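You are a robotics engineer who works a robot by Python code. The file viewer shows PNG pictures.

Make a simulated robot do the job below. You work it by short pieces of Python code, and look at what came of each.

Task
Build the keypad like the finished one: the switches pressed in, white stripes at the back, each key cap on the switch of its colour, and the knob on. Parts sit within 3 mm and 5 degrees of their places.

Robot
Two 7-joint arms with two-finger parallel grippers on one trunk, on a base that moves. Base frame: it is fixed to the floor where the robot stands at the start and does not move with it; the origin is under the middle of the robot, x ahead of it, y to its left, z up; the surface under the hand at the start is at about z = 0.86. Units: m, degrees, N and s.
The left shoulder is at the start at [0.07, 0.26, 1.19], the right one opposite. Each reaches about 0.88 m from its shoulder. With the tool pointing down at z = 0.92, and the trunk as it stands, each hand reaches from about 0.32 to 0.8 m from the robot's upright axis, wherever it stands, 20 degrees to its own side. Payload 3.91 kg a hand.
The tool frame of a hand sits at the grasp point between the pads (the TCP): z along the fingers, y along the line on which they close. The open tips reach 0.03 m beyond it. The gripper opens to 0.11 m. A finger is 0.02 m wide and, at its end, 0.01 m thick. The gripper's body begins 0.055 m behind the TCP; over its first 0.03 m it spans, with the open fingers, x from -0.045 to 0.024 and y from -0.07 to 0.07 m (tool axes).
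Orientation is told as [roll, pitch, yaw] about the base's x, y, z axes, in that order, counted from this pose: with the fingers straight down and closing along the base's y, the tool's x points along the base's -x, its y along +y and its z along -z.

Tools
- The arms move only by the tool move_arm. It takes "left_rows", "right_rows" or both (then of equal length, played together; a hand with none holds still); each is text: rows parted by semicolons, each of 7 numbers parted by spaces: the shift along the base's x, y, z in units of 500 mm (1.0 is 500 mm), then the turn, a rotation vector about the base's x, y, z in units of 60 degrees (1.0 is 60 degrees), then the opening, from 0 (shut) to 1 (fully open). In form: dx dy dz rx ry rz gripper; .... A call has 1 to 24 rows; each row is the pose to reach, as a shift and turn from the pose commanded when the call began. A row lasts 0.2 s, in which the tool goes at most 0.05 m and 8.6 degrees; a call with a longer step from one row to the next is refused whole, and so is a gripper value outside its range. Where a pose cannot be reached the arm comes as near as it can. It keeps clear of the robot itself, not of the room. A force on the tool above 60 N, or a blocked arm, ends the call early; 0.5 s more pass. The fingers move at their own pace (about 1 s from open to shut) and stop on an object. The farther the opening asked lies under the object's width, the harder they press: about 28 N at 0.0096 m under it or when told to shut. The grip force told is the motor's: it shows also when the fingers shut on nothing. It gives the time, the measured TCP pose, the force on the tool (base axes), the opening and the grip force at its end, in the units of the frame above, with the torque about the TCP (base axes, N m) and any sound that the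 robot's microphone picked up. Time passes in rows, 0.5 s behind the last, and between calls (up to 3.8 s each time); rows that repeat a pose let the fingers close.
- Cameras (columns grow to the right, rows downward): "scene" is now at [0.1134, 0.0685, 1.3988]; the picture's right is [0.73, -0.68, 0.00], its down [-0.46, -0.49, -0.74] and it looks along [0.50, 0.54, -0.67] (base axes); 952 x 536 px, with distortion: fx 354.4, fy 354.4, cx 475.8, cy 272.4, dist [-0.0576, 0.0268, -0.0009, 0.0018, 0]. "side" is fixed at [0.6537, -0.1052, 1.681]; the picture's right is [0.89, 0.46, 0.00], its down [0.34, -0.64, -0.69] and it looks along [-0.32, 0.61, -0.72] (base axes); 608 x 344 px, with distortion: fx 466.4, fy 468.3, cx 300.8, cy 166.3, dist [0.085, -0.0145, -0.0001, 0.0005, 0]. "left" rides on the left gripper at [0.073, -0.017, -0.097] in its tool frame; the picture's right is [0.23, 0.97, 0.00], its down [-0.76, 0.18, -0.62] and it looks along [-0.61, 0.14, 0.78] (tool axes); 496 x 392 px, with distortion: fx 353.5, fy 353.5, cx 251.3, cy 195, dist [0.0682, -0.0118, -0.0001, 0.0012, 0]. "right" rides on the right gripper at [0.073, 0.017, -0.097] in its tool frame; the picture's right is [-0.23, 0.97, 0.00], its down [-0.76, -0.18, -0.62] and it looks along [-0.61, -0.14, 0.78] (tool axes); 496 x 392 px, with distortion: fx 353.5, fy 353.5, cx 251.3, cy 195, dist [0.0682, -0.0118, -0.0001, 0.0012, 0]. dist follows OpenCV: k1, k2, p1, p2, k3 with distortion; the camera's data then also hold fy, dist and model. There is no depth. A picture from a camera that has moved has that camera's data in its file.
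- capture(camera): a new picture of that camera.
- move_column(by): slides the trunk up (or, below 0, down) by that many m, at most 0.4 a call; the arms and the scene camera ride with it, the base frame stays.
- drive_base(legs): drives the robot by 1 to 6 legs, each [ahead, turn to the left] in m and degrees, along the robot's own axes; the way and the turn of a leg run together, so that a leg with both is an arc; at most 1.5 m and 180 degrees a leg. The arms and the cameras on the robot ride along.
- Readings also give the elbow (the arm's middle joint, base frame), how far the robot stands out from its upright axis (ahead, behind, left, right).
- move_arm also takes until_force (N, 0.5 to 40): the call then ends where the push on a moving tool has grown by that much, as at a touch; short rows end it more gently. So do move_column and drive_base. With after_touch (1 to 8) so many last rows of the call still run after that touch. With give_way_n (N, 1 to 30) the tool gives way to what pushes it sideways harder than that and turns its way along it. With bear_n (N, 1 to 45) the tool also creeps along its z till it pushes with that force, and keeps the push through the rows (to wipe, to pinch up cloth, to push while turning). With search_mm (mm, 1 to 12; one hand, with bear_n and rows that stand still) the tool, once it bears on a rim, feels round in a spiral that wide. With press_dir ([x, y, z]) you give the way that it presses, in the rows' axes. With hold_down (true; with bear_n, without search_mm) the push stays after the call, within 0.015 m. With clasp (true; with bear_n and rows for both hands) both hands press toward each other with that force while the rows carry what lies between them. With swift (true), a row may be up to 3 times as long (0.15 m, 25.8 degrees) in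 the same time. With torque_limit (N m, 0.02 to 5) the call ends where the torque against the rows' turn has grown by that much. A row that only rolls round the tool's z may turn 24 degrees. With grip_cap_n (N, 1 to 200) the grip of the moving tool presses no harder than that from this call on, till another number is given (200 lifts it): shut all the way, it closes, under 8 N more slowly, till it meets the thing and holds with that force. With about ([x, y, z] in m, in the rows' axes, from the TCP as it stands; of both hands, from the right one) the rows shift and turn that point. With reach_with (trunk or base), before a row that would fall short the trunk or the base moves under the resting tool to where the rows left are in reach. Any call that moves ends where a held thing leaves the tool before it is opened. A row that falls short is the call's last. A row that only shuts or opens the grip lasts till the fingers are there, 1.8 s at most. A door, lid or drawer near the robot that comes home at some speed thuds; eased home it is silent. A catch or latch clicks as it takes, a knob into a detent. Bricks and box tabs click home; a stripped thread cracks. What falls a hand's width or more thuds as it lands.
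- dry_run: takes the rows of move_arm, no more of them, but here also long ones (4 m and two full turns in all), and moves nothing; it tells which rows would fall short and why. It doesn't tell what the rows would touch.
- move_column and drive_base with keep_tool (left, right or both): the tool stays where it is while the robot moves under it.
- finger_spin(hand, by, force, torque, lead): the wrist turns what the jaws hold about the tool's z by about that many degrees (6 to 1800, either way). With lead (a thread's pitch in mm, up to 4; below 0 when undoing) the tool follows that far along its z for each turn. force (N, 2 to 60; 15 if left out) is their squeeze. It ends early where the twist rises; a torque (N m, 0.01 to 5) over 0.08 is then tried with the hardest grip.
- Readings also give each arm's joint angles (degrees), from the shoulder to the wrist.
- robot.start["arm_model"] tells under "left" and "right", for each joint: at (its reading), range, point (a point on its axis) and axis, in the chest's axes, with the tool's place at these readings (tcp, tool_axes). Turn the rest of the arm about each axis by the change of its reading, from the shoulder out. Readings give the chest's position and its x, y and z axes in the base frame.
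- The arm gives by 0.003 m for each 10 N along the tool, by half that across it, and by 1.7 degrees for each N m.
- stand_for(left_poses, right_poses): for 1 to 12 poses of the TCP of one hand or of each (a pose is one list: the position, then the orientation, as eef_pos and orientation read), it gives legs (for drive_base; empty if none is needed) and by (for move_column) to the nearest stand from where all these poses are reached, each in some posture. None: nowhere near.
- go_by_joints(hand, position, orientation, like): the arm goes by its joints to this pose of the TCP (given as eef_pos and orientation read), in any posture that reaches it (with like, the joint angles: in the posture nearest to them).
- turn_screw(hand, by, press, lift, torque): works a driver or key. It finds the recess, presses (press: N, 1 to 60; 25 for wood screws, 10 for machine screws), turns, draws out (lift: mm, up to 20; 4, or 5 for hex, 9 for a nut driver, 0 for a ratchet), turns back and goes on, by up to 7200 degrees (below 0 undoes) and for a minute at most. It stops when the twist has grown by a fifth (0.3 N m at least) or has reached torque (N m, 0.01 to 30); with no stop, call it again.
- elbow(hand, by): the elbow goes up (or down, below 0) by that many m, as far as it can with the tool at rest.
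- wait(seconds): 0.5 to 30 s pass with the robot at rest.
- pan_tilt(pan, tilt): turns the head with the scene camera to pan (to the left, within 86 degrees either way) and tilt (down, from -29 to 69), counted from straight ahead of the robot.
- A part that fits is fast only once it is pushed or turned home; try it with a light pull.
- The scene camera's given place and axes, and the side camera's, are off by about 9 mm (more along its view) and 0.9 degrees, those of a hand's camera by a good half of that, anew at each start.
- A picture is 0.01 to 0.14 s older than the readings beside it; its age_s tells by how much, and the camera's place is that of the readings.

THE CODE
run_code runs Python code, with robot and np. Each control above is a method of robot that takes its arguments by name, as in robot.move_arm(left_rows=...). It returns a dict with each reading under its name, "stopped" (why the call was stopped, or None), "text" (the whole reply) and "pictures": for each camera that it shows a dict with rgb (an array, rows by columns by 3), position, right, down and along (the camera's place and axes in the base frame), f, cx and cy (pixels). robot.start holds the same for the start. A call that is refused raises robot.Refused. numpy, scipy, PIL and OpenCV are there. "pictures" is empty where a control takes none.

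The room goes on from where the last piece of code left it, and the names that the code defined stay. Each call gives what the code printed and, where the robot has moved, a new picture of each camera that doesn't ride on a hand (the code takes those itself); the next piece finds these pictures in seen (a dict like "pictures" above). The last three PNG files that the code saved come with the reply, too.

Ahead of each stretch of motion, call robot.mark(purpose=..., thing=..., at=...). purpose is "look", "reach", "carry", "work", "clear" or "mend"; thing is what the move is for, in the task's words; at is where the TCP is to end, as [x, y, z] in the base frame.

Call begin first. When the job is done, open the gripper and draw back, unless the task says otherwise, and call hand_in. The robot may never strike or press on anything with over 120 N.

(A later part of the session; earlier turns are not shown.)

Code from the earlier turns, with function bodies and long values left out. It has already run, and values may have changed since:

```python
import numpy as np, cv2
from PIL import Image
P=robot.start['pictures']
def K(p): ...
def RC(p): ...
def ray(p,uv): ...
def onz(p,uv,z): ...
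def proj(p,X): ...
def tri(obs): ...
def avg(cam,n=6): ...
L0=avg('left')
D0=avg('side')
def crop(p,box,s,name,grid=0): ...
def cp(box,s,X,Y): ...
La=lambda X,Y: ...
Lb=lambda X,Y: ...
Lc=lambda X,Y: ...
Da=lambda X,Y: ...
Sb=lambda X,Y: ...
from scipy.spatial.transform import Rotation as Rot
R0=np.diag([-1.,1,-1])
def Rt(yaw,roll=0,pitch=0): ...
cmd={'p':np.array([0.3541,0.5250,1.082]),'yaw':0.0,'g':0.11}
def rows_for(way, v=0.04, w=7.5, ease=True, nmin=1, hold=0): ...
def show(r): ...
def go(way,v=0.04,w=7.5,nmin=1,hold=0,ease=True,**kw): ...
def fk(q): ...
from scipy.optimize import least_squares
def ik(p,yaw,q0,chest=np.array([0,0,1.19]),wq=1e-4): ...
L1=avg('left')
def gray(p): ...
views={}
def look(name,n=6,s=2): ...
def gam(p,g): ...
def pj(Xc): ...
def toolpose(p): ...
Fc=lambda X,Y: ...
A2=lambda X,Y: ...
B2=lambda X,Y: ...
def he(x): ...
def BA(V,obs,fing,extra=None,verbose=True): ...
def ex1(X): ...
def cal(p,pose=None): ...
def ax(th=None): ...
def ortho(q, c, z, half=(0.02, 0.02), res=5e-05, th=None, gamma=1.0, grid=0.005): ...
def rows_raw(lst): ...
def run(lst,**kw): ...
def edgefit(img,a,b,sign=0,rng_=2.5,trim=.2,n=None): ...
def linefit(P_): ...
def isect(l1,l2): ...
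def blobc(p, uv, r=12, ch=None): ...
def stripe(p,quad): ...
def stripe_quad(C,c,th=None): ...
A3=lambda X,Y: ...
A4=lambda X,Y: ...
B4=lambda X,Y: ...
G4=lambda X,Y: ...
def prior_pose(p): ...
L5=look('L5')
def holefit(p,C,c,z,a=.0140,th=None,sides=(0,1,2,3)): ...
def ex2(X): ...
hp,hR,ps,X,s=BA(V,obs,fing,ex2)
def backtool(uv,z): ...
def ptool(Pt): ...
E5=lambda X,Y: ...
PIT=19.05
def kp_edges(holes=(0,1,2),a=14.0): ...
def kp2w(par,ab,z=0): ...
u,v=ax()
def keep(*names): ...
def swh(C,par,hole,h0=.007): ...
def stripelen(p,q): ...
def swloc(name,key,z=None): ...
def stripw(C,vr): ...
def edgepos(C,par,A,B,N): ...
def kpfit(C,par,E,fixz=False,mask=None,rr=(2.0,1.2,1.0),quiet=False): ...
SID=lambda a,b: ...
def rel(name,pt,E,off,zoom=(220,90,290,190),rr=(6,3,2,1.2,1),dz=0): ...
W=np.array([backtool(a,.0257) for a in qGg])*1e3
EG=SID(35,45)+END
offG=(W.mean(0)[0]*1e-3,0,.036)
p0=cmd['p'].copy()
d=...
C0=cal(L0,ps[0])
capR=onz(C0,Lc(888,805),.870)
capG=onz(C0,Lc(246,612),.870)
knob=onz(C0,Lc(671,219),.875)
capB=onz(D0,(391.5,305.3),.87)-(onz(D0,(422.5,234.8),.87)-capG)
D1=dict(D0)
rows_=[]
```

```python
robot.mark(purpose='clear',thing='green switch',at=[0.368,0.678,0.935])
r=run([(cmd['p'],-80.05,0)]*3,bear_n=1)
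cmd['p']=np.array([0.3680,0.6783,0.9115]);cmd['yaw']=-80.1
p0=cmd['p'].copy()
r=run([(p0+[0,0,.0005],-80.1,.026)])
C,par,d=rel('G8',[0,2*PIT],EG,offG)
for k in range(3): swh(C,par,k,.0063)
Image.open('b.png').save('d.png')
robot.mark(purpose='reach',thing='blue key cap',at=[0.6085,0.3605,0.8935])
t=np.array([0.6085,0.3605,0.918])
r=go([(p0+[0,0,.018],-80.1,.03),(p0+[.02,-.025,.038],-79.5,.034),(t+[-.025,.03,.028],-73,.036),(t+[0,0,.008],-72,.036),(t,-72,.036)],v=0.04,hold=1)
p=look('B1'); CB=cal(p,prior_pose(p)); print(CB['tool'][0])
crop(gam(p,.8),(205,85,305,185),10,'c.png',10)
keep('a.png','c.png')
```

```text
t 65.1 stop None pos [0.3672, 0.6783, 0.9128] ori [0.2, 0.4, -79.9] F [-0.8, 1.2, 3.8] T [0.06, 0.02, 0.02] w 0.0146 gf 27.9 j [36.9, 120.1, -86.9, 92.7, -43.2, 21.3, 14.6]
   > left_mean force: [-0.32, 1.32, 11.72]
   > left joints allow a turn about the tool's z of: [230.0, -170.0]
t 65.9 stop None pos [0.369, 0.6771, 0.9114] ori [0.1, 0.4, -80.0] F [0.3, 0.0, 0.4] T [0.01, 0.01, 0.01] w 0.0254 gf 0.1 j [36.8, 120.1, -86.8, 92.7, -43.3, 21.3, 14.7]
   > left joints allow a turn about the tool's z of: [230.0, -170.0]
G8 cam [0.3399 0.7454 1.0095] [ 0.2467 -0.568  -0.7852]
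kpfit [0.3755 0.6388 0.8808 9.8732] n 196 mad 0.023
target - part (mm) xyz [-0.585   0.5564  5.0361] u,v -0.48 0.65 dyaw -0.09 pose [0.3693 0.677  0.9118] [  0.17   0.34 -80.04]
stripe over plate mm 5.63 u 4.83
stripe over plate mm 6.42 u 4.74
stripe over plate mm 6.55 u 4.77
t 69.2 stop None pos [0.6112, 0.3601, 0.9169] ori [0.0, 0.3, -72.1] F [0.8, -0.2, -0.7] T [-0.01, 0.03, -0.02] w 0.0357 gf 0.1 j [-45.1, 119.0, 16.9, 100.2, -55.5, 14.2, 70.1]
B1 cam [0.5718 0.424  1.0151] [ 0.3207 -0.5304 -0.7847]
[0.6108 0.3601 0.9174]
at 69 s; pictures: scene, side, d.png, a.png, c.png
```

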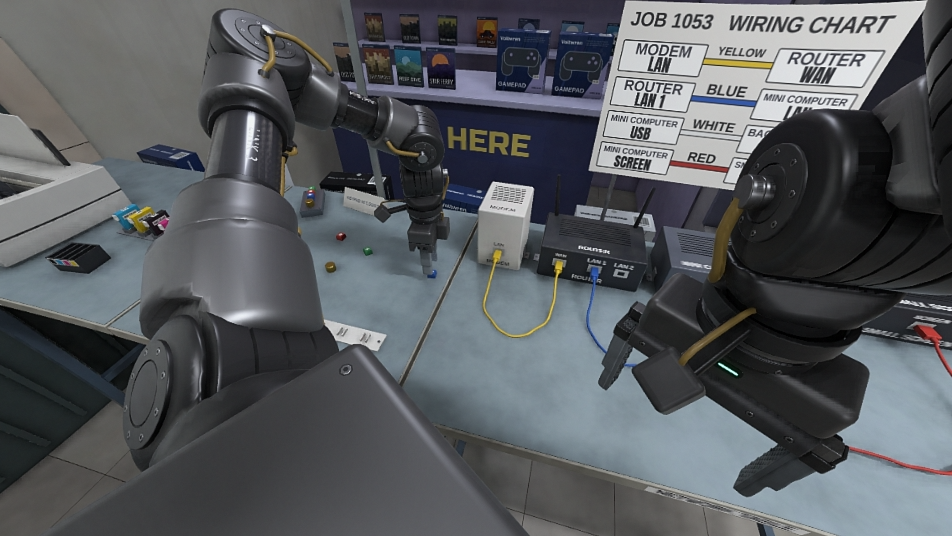

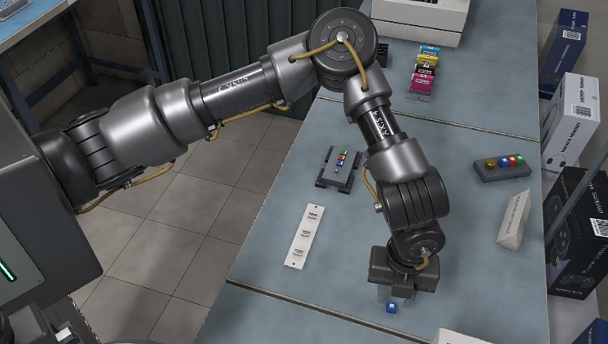

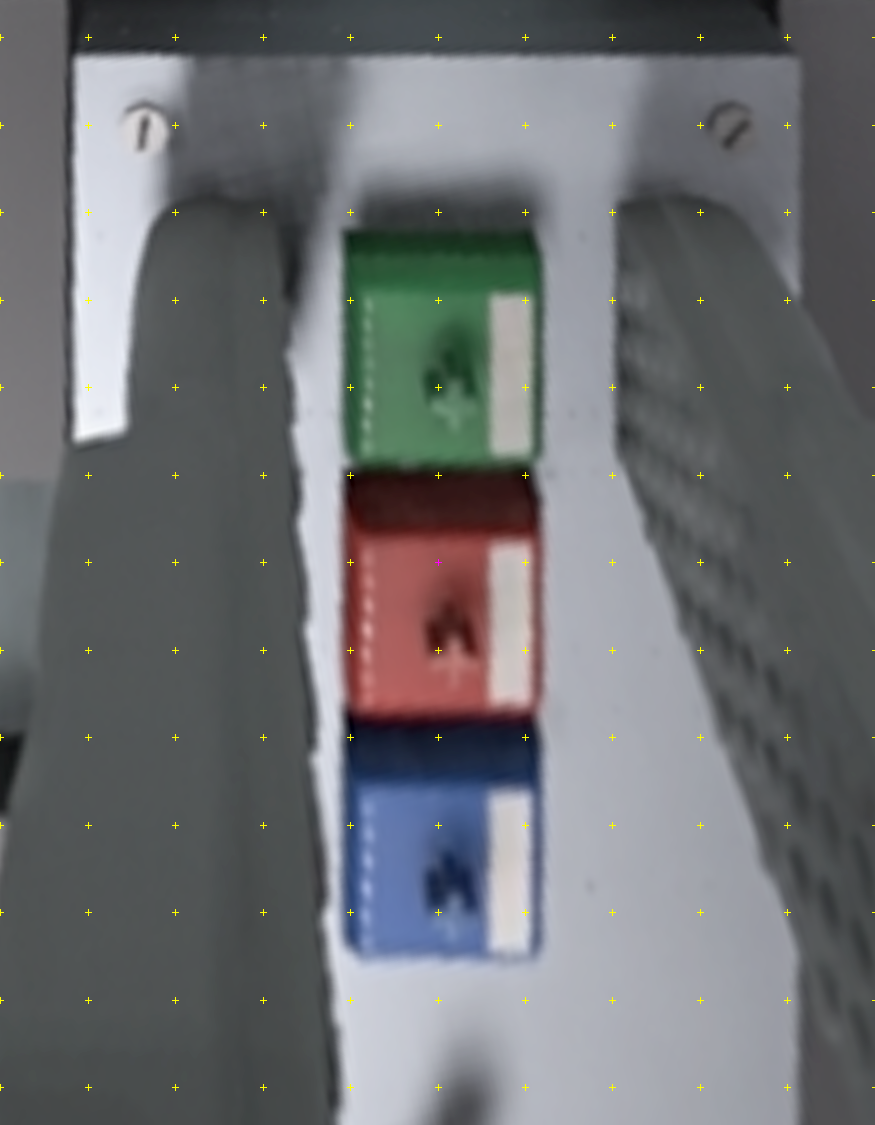

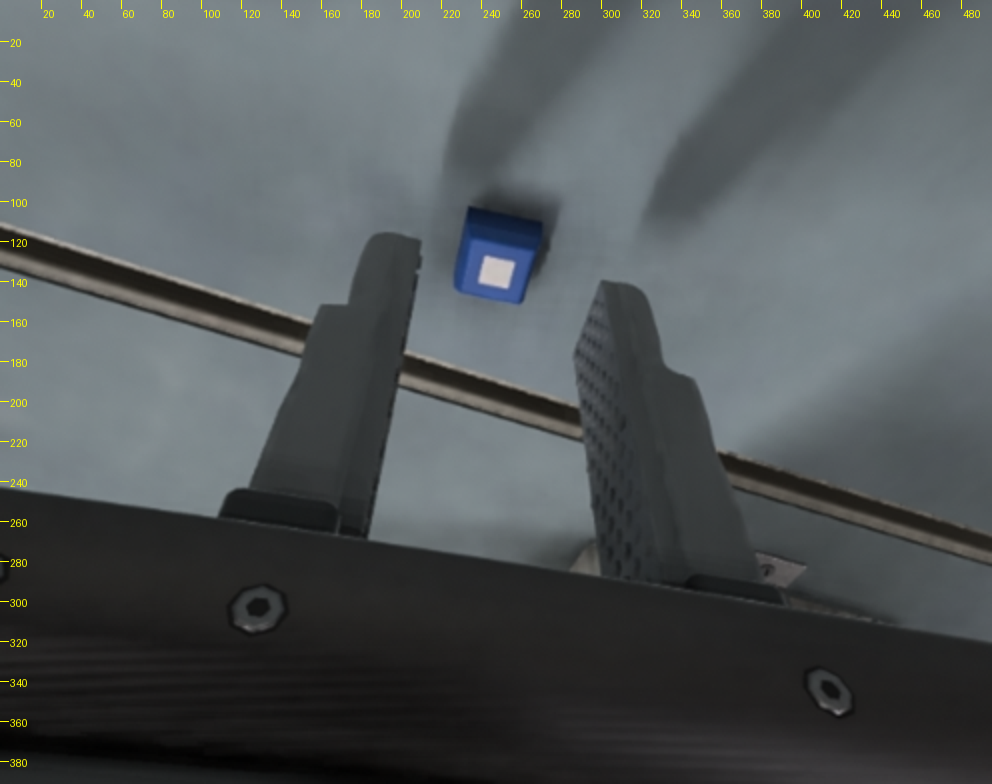

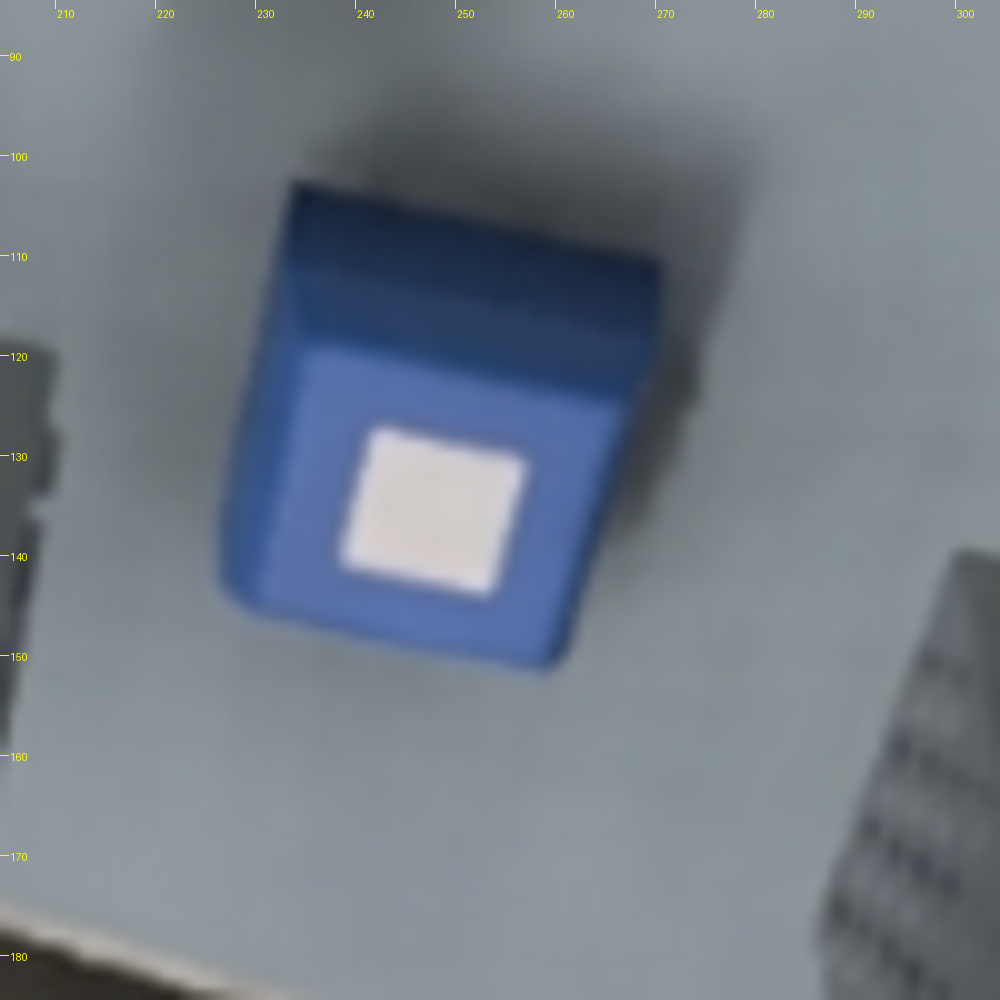

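```python
Bc=lambda X,Y:cp((205,85),10,X,Y)
ZT=.8603
bl,br=onz(CB,Bc(292,180),ZT),onz(CB,Bc(663,262),ZT); d=br-bl; th=np.degrees(np.arctan2(d[1],d[0])); print('bottom',np.linalg.norm(d)*1e3,th)
uu,vv_=ax(th); cc=(bl+br)/2-vv_*np.linalg.norm(d)/2; print('centre',cc,(cc-CB['tool'][0])*1e3)
cm,qm=stripe(CB,[Bc(373,427),Bc(530,458),Bc(493,598),Bc(340,565)])
o,dr=ray(CB,cm); t_=((cc-o)@vv_)/(dr@vv_); Wm=o+dr*t_; print('top height',(Wm-cc)*1e3)
for nm,q in [('mark',qm),('top',[Bc(305,342),Bc(622,405),Bc(553,668),Bc(258,608)])]:
    W=np.array([onz(CB,a,Wm[2]) for a in q])-cc; print(nm,np.c_[W@uu,W@vv_]*1e3)
for a in [Bc(285,260),Bc(660,338)]:
    o,dr=ray(CB,a); t_=((cc+vv_*.009-o)@vv_)/(dr@vv_); w=o+dr*t_-cc; print('shoulder',w@uu*1e3,w[2]*1e3)
Image.fromarray(ortho(CB,cc,Wm[2],half=(.02,.02),th=th,gamma=.8)).save('b.png')
```

```text
bottom 17.73994455734755 18.261599369275874
centre [0.6105 0.3581 0.8603] [ -0.2344  -1.9908 -57.0855]
top height [-0.0695 -0.0229 11.9499]
mark [[-3.5986  3.5138]
 [ 3.5155  3.5601]
 [ 3.4906 -3.5547]
 [-3.6833 -3.5857]]
top [[-7.3741  6.9295]
 [ 6.9789  7.1651]
 [ 7.2568 -6.6966]
 [-6.8563 -6.6965]]
shoulder -8.82685260143159 8.728673659995522
shoulder 8.371606718726568 8.36345677788486
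at 69 s; pictures: b.png
```

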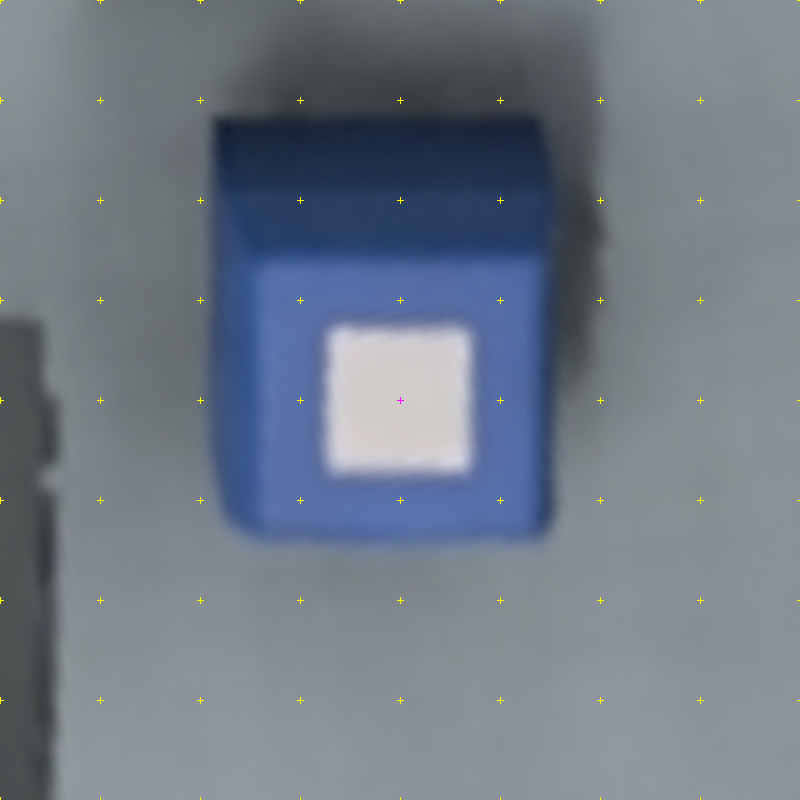

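```python
pg=cmd['p']+[-0.0008,-0.0003,-0.0232]
r=run([(pg+[0,0,.013],-71.7,.033),(pg+[0,0,.005],-71.7,.029),(pg+[0,0,.001],-71.7,.026),(pg,-71.7,.024),(pg,-71.7,0)])
p=look('B2'); CB2=cal(p,prior_pose(p)); print(CB2['tool'][0])
crop(gam(p,.8),(205,105,305,205),10,'c.png',10)
cm,qm=stripe(CB2,proj(CB2,[cc+[0,0,.012]+.00356*(a*uu+b*vv_) for a,b in [(-1,1),(1,1),(1,-1),(-1,-1)]])); cm,qm=stripe(CB2,qm)
zt=CB2['tool'][0][2]-ZT-.012
W=np.array([backtool(a,zt) for a in qm])*1e3; print(W,W.mean(0),np.linalg.norm(W-np.roll(W,1,0),axis=1))
```

```text
t 70.9 stop None pos [0.6091, 0.3594, 0.8938] ori [0.0, 0.2, -71.9] F [0.4, 0.3, 0.3] T [0.04, -0.03, -0.03] w 0.0166 gf 28.2 j [-49.1, 119.0, 17.5, 99.9, -52.6, 12.5, 70.9]
   > left joints allow a turn about the tool's z of: [260.0, -100.0]
B2 cam [0.5697 0.4218 0.9902] [ 0.3222 -0.5303 -0.7842]
[0.6088 0.3586 0.8934]
[[ 2.5222 -2.8647 21.1162]
 [ 2.6118  5.81   21.1162]
 [-4.2985  6.1145 21.1162]
 [-4.5192 -1.7925 21.1162]] [-0.9209  1.8168 21.1162] [7.1226 8.6751 6.9171 7.9101]
at 71 s; pictures: scene, side, a.png, c.png
```

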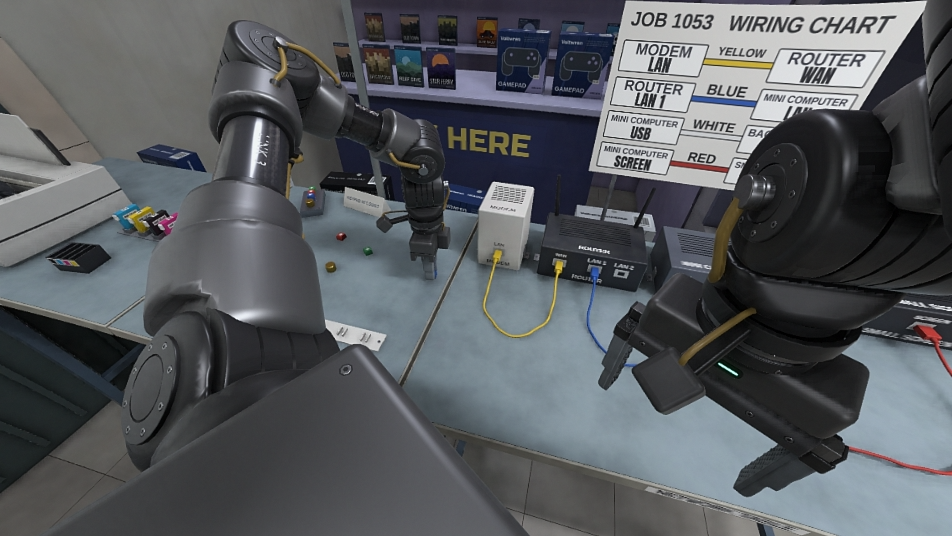

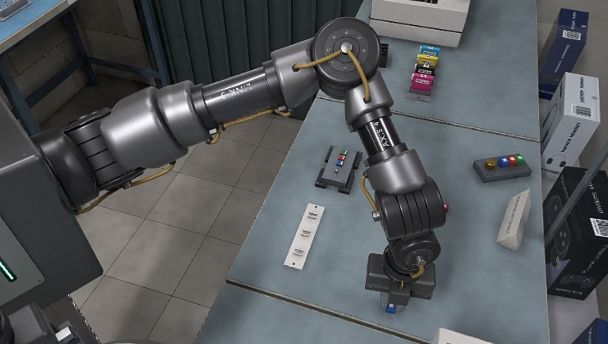

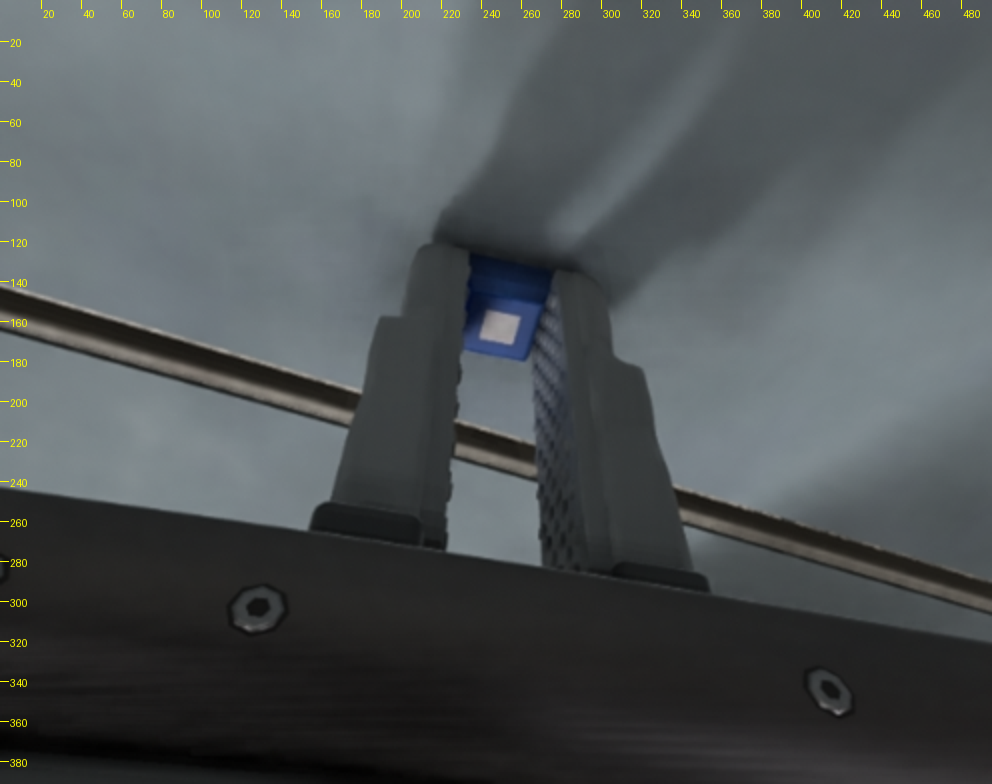

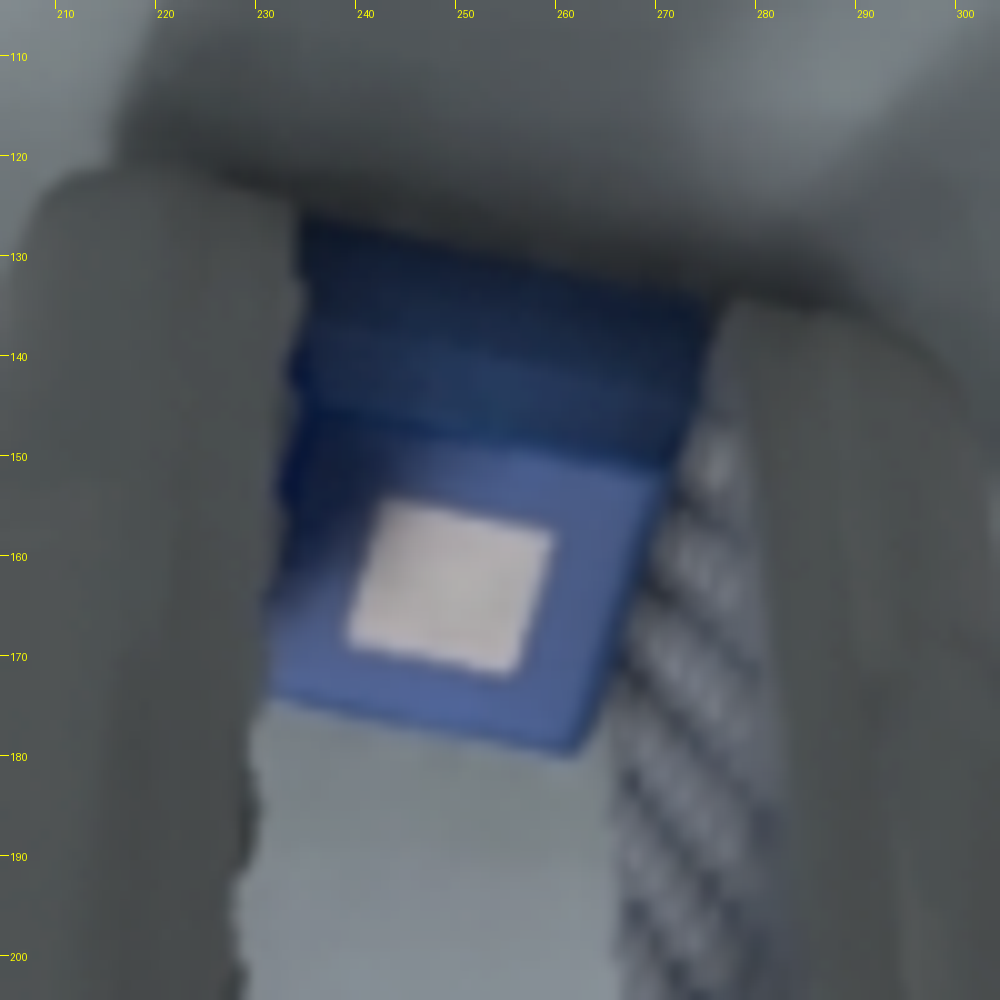

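```python
Bd=lambda X,Y:cp((205,105),10,X,Y)
cm,qm=stripe(CB2,[Bd(383,497),Bd(557,533),Bd(513,678),Bd(345,642)]); cm,qm=stripe(CB2,qm)
W=np.array([backtool(a,.0213) for a in qm])*1e3; print(W,W.mean(0),np.linalg.norm(W-np.roll(W,1,0),axis=1))
print(backtool(Bd(303,212),.0333)*1e3,backtool(Bd(712,302),.0333)*1e3)
offB=np.r_[W.mean(0)[:2]*1e-3,.0333]; qmB=qm
KP=np.r_[0.3752,0.6390,0.8807,9.78]
h=kp2w(KP,[0,0])[0]
robot.mark(purpose='carry',thing='blue key cap',at=[h[0],h[1],0.917])
cmd['p']=cmd['p']+[0.001,-0.001,-.0008]   # as measured
p0=cmd['p'].copy(); t=np.r_[h[:2]-offB[0]*v[:2]-offB[1]*u[:2],0.9305]
r=go([(p0+[0,0,.022],-72,0),(p0+[-.03,.035,.05],-73.5,0),(t+[.03,-.02,.024],-79.5,0),(t+[0,0,.009],-80.2,0),(t,-80.2,0)],v=0.04,hold=2)
EB=[((-29.1,10),(-29.1,50),(-1,0)),((29.02,20),(29.02,50),(1,0))]
p=look('B3')
```

```text
[[ 2.4964 -3.5677 21.3   ]
 [ 2.43    3.4162 21.3   ]
 [-4.5334  3.3766 21.3   ]
 [-4.5979 -3.6603 21.3   ]] [-1.0512 -0.1088 21.3   ] [7.0949 6.9842 6.9635 7.0372]
[ 7.6688 -8.4449 33.3   ] [ 7.6328  8.9562 33.3   ]
t 73.8 stop None pos [0.3738, 0.641, 0.9315] ori [0.1, 0.3, -80.1] F [-0.4, 0.3, -1.0] T [-0.01, 0.02, 0.01] w 0.0166 gf 27.9 j [29.1, 123.6, -81.3, 101.6, -39.1, 20.0, 22.0]
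B3 cam [0.3448 0.7095 1.028 ] [ 0.2428 -0.5705 -0.7846]
at 74 s; pictures: scene, side, a.png
```

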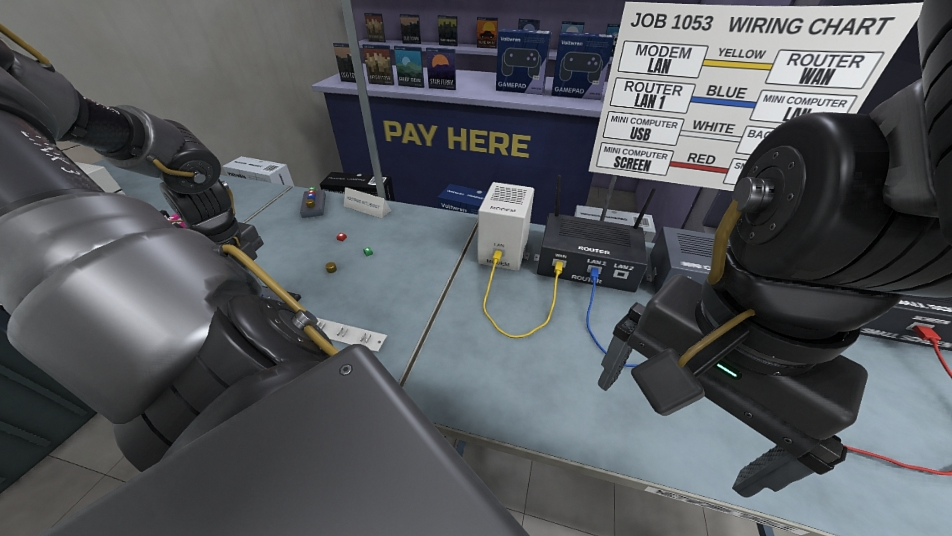

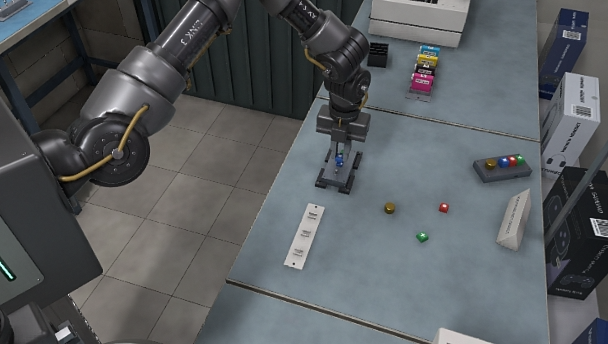

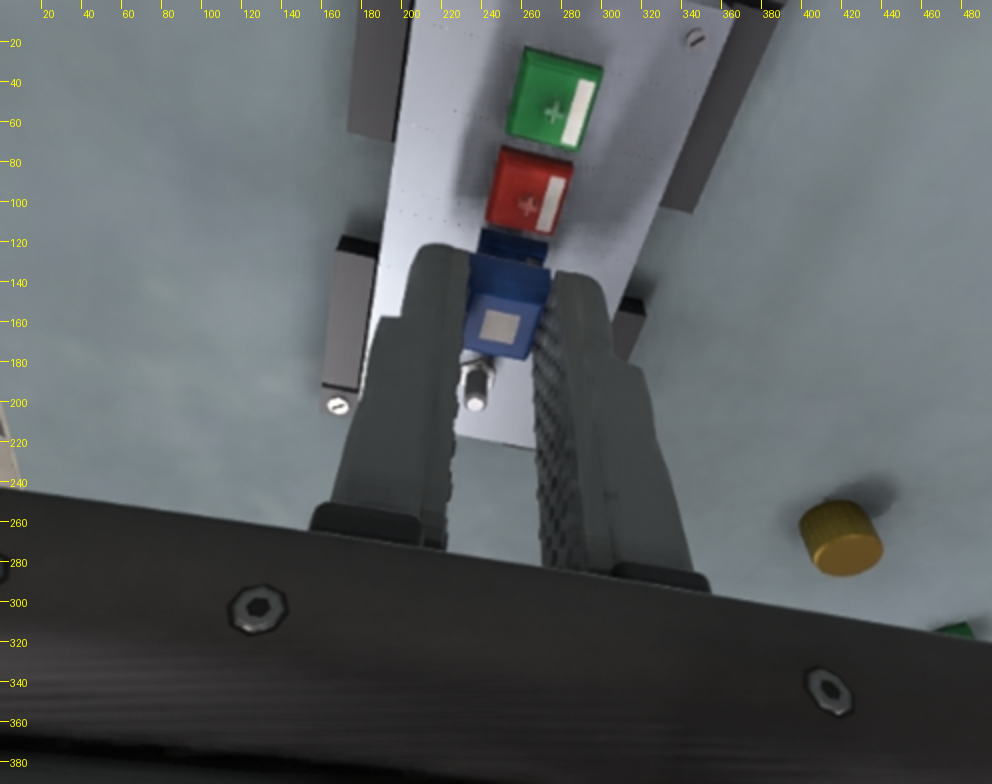

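```python
fits={}
for nm in ['L5','L6','L10','L11','L8','L9']:
    Cq=cal(views[nm],prior_pose(views[nm])); pq=kpfit(Cq,KP,kp_edges((1,2))+[((-29.1,20),(-29.1,38),(-1,0)),((29.02,20),(29.02,40),(1,0))],rr=(5,3,2,1.2,1),quiet=True); fits[nm]=(Cq,pq)
    print(nm,pq,'far end',edgepos(Cq,pq,(2,-55.5),(14,-55.5),(0,-1)))
ims=[ortho(fits[nm][0],kp2w(fits[nm][1],[0,-38])[0],fits[nm][1][2]+dz,half=(.015,.025),res=6e-5,th=fits[nm][1][3],gamma=.8) for nm,dz in [('L8',0),('L8',.012),('L5',.012)]]
Image.fromarray(np.hstack(ims)).save('b.png')
def kframe(par,W): u_,v_=ax(par[3]); d=(W-par[:3])*1e3; return np.array([d@u_,d@v_,d[2]])
CB3=cal(views['B3'],prior_pose(views['B3']))
FAR=[((2,-55.5),(14,-55.5),(0,-1))]
pq=kpfit(CB3,KP,EB+FAR,rr=(6,3,2,1.2,1))
for k in (1,2): swh(CB3,pq,k,.0062)
Image.fromarray(ortho(CB3,kp2w(pq,[0,19.05])[0],pq[2]+.0062,half=(.035,.045),res=8e-5,th=pq[3],gamma=.8,grid=.00635)).save('c.png')
```

```text
L5 [0.376  0.6383 0.8814 9.7252] far end 55.07253129046337
L6 [0.3762 0.6386 0.8812 9.7545] far end 55.041620481697336
L10 [0.3749 0.6386 0.8813 9.6444] far end 55.00586958834888
L11 [0.3757 0.6388 0.8806 9.6601] far end 54.94468972460717
L8 [0.3752 0.6391 0.8808 9.6291] far end 55.05695323973751
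L9 [0.3751 0.639  0.8809 9.6625] far end 54.94799713232838
kpfit [0.3756 0.6399 0.8813 9.7805] n 193 mad 0.033
stripe over plate mm 7.85 u 4.54
stripe over plate mm 8.53 u 4.48
at 74 s; pictures: b.png, c.png
```

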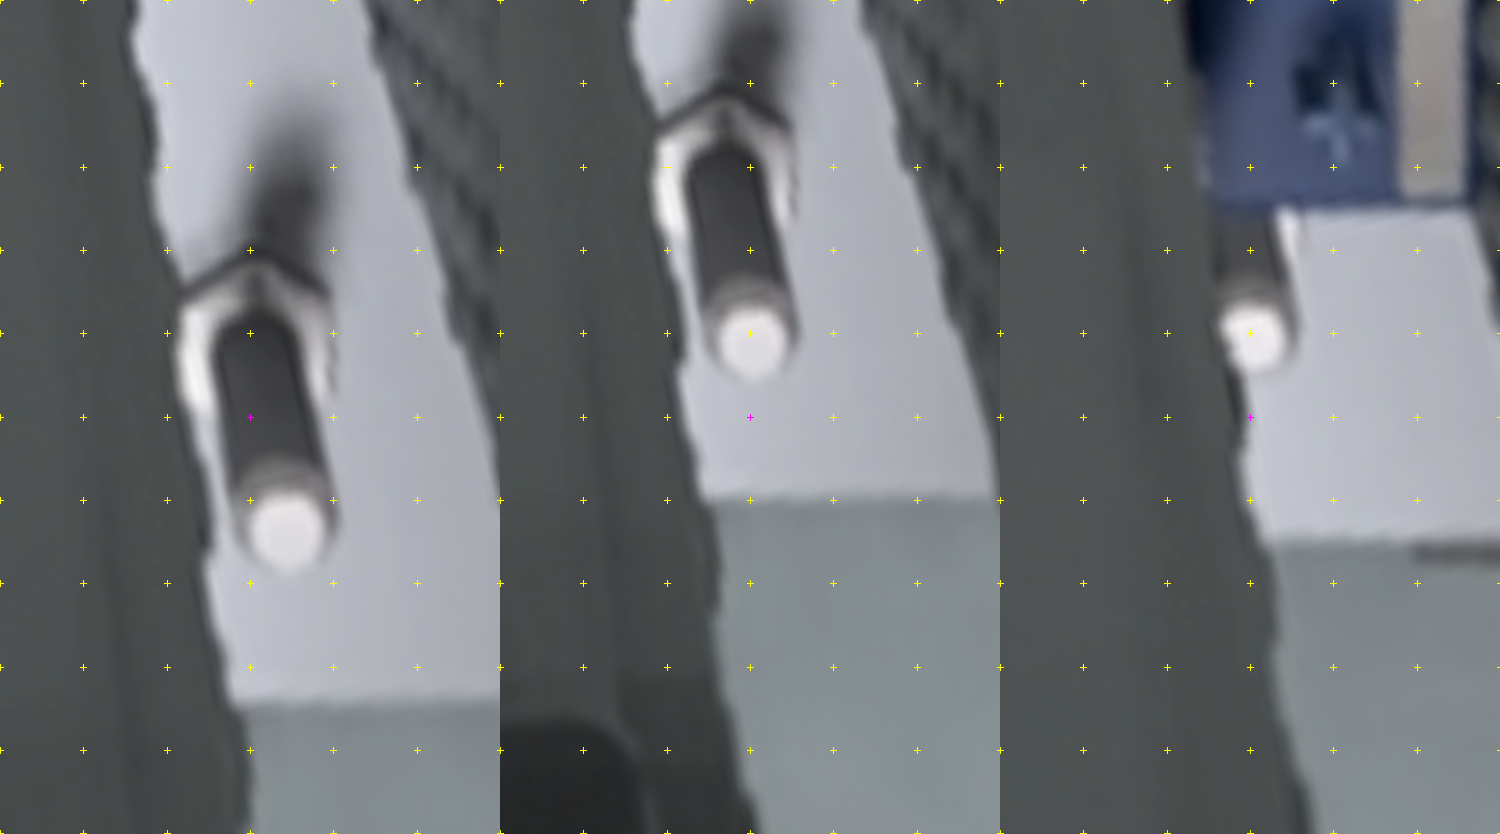

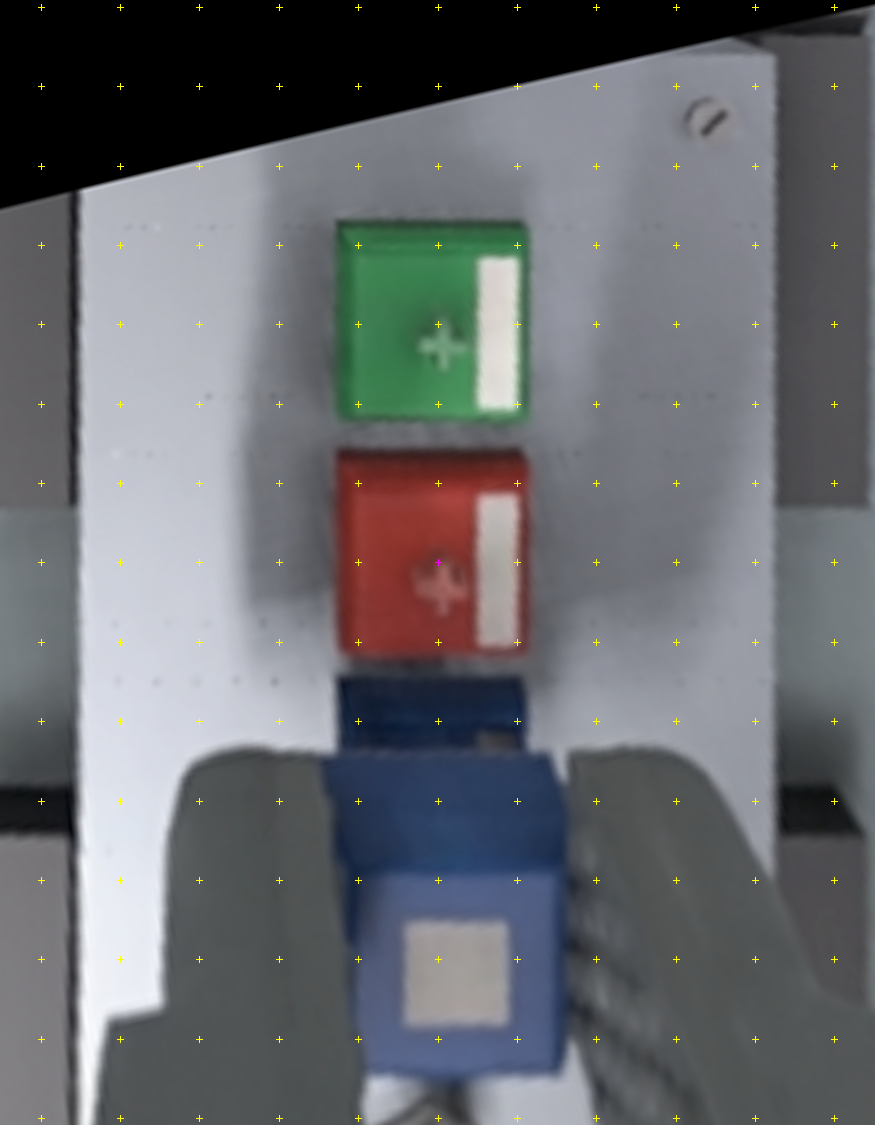

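```python
FAR=[((2,-55.0),(14,-55.0),(0,-1))]
def kpfit2(C,par,E,pts,rr=(6,3,2,1.2,1)):
    par=kpfit(C,par,E,rr=rr,quiet=True)
    m=C['rgb'].astype(float).mean(2); data=[]
    for A,B,N in E:
        A=np.array(A,float);B=np.array(B,float);N=np.array(N,float)
        a,b=proj(C,kp2w(par,[A,B])); ins=proj(C,kp2w(par,[A+N]))[0]; d=b-a; nr=np.array([-d[1],d[0]]); sg=-1 if nr@(ins-a)>0 else 1
        for q in edgefit(m,a,b,sg,1.2,0.0):
            if 2<q[0]<493 and 2<q[1]<389: data.append((*ray(C,q)[1],*A,*N))
    D=np.array(data);o=C['position']; PO=[]
    for k in pts:
        c,q=stripe(C,stripe_quad(C,kp2w(par,[4.8,k*PIT],6.2)[0],par[3])); c,q=stripe(C,q); PO.append((k,ray(C,q.mean(0))[1] ,ray(C,c)[1]))
    def f(x):
        pz=par[2]+x[2]*1e-3; W=o+D[:,:3]*((pz-o[2])/D[:,2:3]); u,v=ax(par[3]+x[3]); w=(W-par[:3])*1e3-np.r_[x[:2],0]
        res=[((np.c_[w@u,w@v]-D[:,3:5])*D[:,5:7]).sum(1)+.04]
        for k,_,dr in PO:
            w=(o+dr*(pz+.0062-o[2])/dr[2]-par[:3])*1e3-np.r_[x[:2],0]; res+=[[w@u-4.78,w@v-k*PIT]]*12
        return np.concatenate(res)
    s=least_squares(f,np.zeros(4),loss='soft_l1',f_scale=.1); x=s.x
    par=par+[x[0]*1e-3,x[1]*1e-3,x[2]*1e-3,x[3]]; print('kpfit2',par,'mad',np.median(abs(s.fun)).round(3),'pts',s.fun[len(D)::24],s.fun[len(D)+1::24]); return par
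def rel2(name,pt,E,pts,off,dz=0,new=True,zoom=(215,95,295,195)):
    p=look(name) if new else views[name]; pose=prior_pose(p); C=cal(p,pose)
    par=kpfit2(C,KP,E,pts)
    e=Rot.from_matrix(pose[1]@R0.T).as_euler('xyz',degrees=True)
    d=kp2w(par,pt)[0]+[0,0,dz]-(pose[0]+pose[1]@np.array(off)); print('target - part (mm) xyz',d*1000,'u,v',round(d@u*1000,2),round(d@v*1000,2),'dyaw',round(par[3]-90-e[2],2),'pose',pose[0],e.round(2))
    Image.fromarray(ortho(C,kp2w(par,[0,10])[0],par[2],half=(.035,.055),res=1e-4,th=par[3],gamma=.8,grid=.00635)).save('b.png')
    crop(gam(C,.7),zoom,11,'c.png',10)
    return C,par,d
offB=np.array([-.00085,0,.0328])
C,par,d=rel2('B3',[0,0],EB+FAR,(1,2),offB,new=False)
keep()
# the finished one: heights of cap and knob tops
for nm,a,b in [('blue',cp((460,140),14,627,275),cp((340,150),5,565,152)),('knob',cp((460,140),14,440,313),cp((340,150),5,555,178))]:
    print(nm,tri([(D0,a),(P['scene'],b)]))
for a,b in [(cp((460,140),14,200,292),cp((340,150),5,503,218)),(cp((460,140),14,362,520),cp((340,150),5,603,226))]: print('corner',tri([(D0,a),(P['scene'],b)]))
```

```text
kpfit2 [0.3757 0.6392 0.8812 9.7716] mad 0.047 pts [0.033  0.0787] [-0.0471 -0.0518]
target - part (mm) xyz [  1.7066  -0.9535 -17.141 ] u,v 1.52 -1.23 dyaw -0.07 pose [0.3739 0.6409 0.9311] [  0.07   0.24 -80.16]
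blue (array([0.7154, 0.8104, 0.8934]), [array([ 0.5, -3.4]), array([1.6, 2.2])])
knob (array([0.6901, 0.7884, 0.8936]), [array([ 0.6, -3.8]), array([1.9, 2.5])])
corner (array([0.654 , 0.7919, 0.8795]), [array([ 0.6, -4. ]), array([2.1, 2.7])])
corner (array([0.6902, 0.748 , 0.8802]), [array([ 0.6, -3.3]), array([1.6, 2.2])])
at 74 s; pictures: none, as the robot has not moved
```

```python
p0=cmd['p'].copy(); d=np.array([.0015,-.0008,0])
r=run([(p0+d*.6-[0,0,.002],-80.2,0),(p0+d-[0,0,.0045],-80.2,0),(p0+d-[0,0,.0065],-80.2,0)])
C,par,d=rel2('B4',[0,0],EB+FAR,(1,2),offB)
keep('c.png')
```

```text
t 74.8 stop None pos [0.3756, 0.6405, 0.9244] ori [0.0, 0.3, -80.1] F [-1.7, 0.8, -0.4] T [-0.02, 0.05, 0.02] w 0.0166 gf 27.9 j [29.1, 122.7, -81.5, 101.2, -39.0, 19.4, 22.3]
   > left joints allow a turn about the tool's z of: [210.0, -160.0]
B4 cam [0.347  0.7096 1.0208] [ 0.2417 -0.571  -0.7845]
kpfit2 [0.3756 0.639  0.8806 9.7564] mad 0.031 pts [0.0353 0.0643] [-0.0564  0.0159]
target - part (mm) xyz [ -0.3415  -0.9367 -10.6391] u,v -0.5 -0.87 dyaw -0.1 pose [0.3758 0.6406 0.924 ] [ -0.04   0.22 -80.14]
at 75 s; pictures: scene, side, c.png
```

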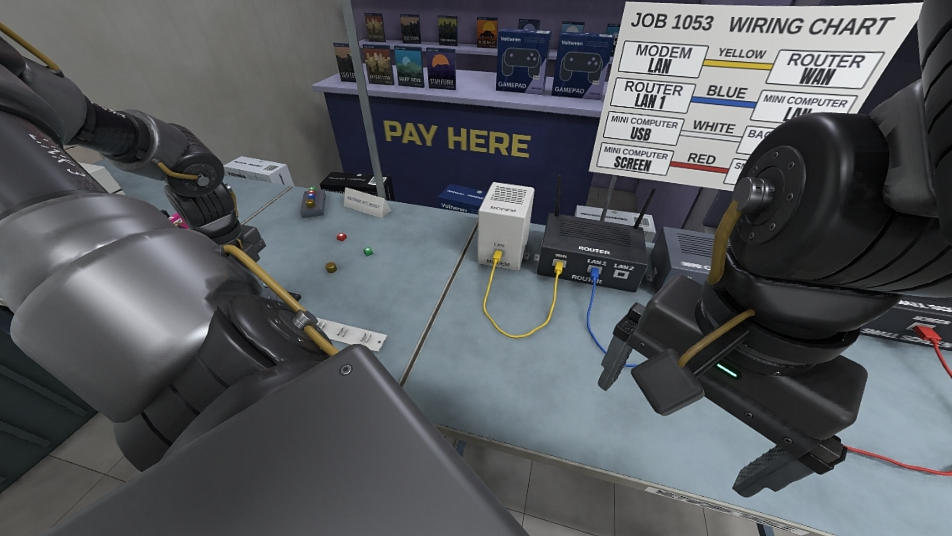

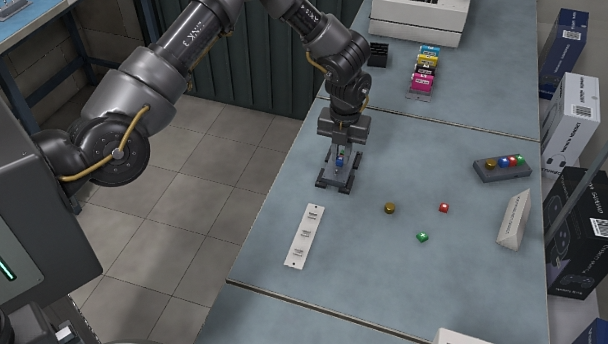

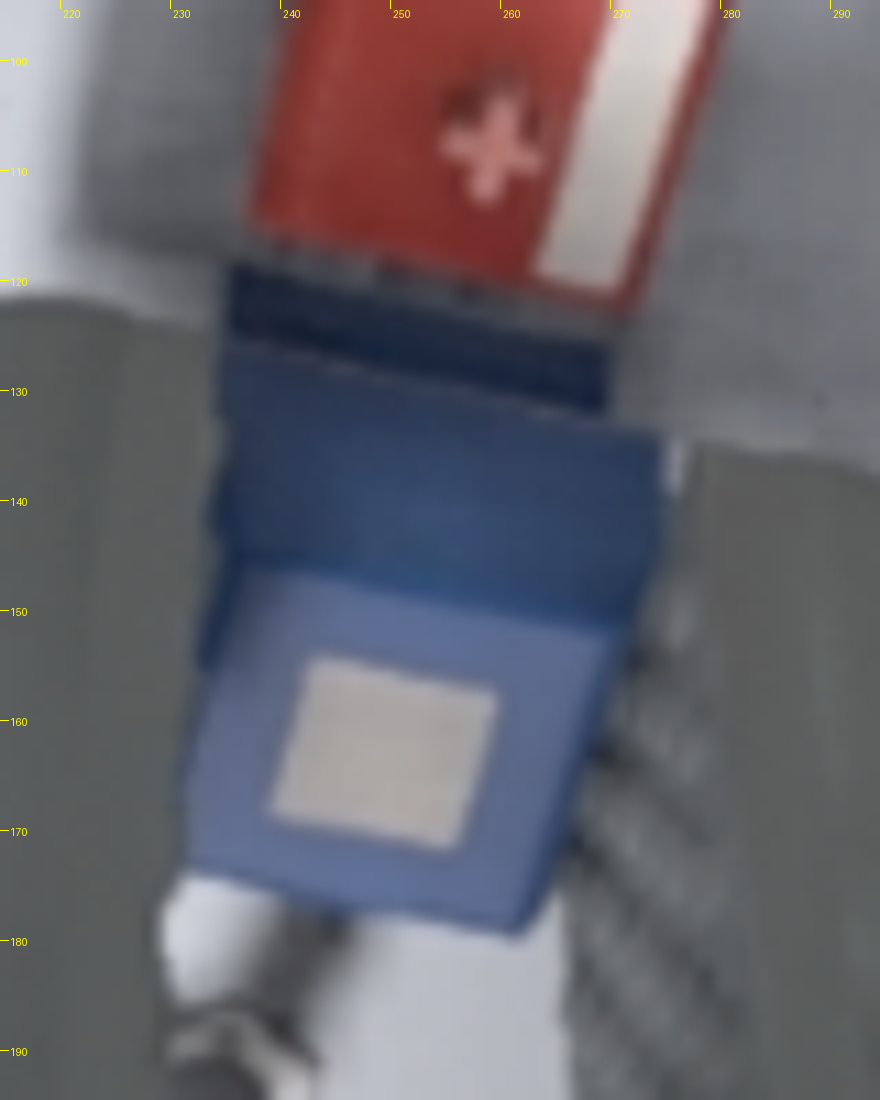

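```python
robot.mark(purpose='work',thing='press the blue key cap on',at=[0.3755,0.640,0.917])
p0=cmd['p'].copy(); d=np.array([-.0002,-.0007,0])
r=run([(p0+d-[0,0,z*1e-3],-80.2,0) for z in (.4,1.4,2.4,3.4,4.2)])
C,par,d=rel2('B5',[0,0],EB+FAR,(1,2),offB)
keep('c.png')
```

```text
t 75.9 stop None pos [0.3759, 0.6402, 0.9233] ori [0.0, 0.5, -80.0] F [-1.4, 3.3, 5.6] T [0.08, 0.04, 0.02] w 0.0166 gf 28.2 j [29.1, 122.6, -81.5, 101.3, -39.0, 19.0, 22.4]
   > left joints allow a turn about the tool's z of: [210.0, -160.0]
B5 cam [0.3467 0.7084 1.0211] [ 0.2431 -0.5678 -0.7865]
kpfit2 [0.3758 0.6388 0.881  9.7879] mad 0.028 pts [0.0271 0.0554] [-0.0199 -0.0408]
target - part (mm) xyz [-0.2349 -0.7045 -9.6907] u,v -0.35 -0.65 dyaw -0.13 pose [0.3759 0.6401 0.9235] [  0.02   0.43 -80.08]
at 76 s; pictures: scene, side, c.png
```

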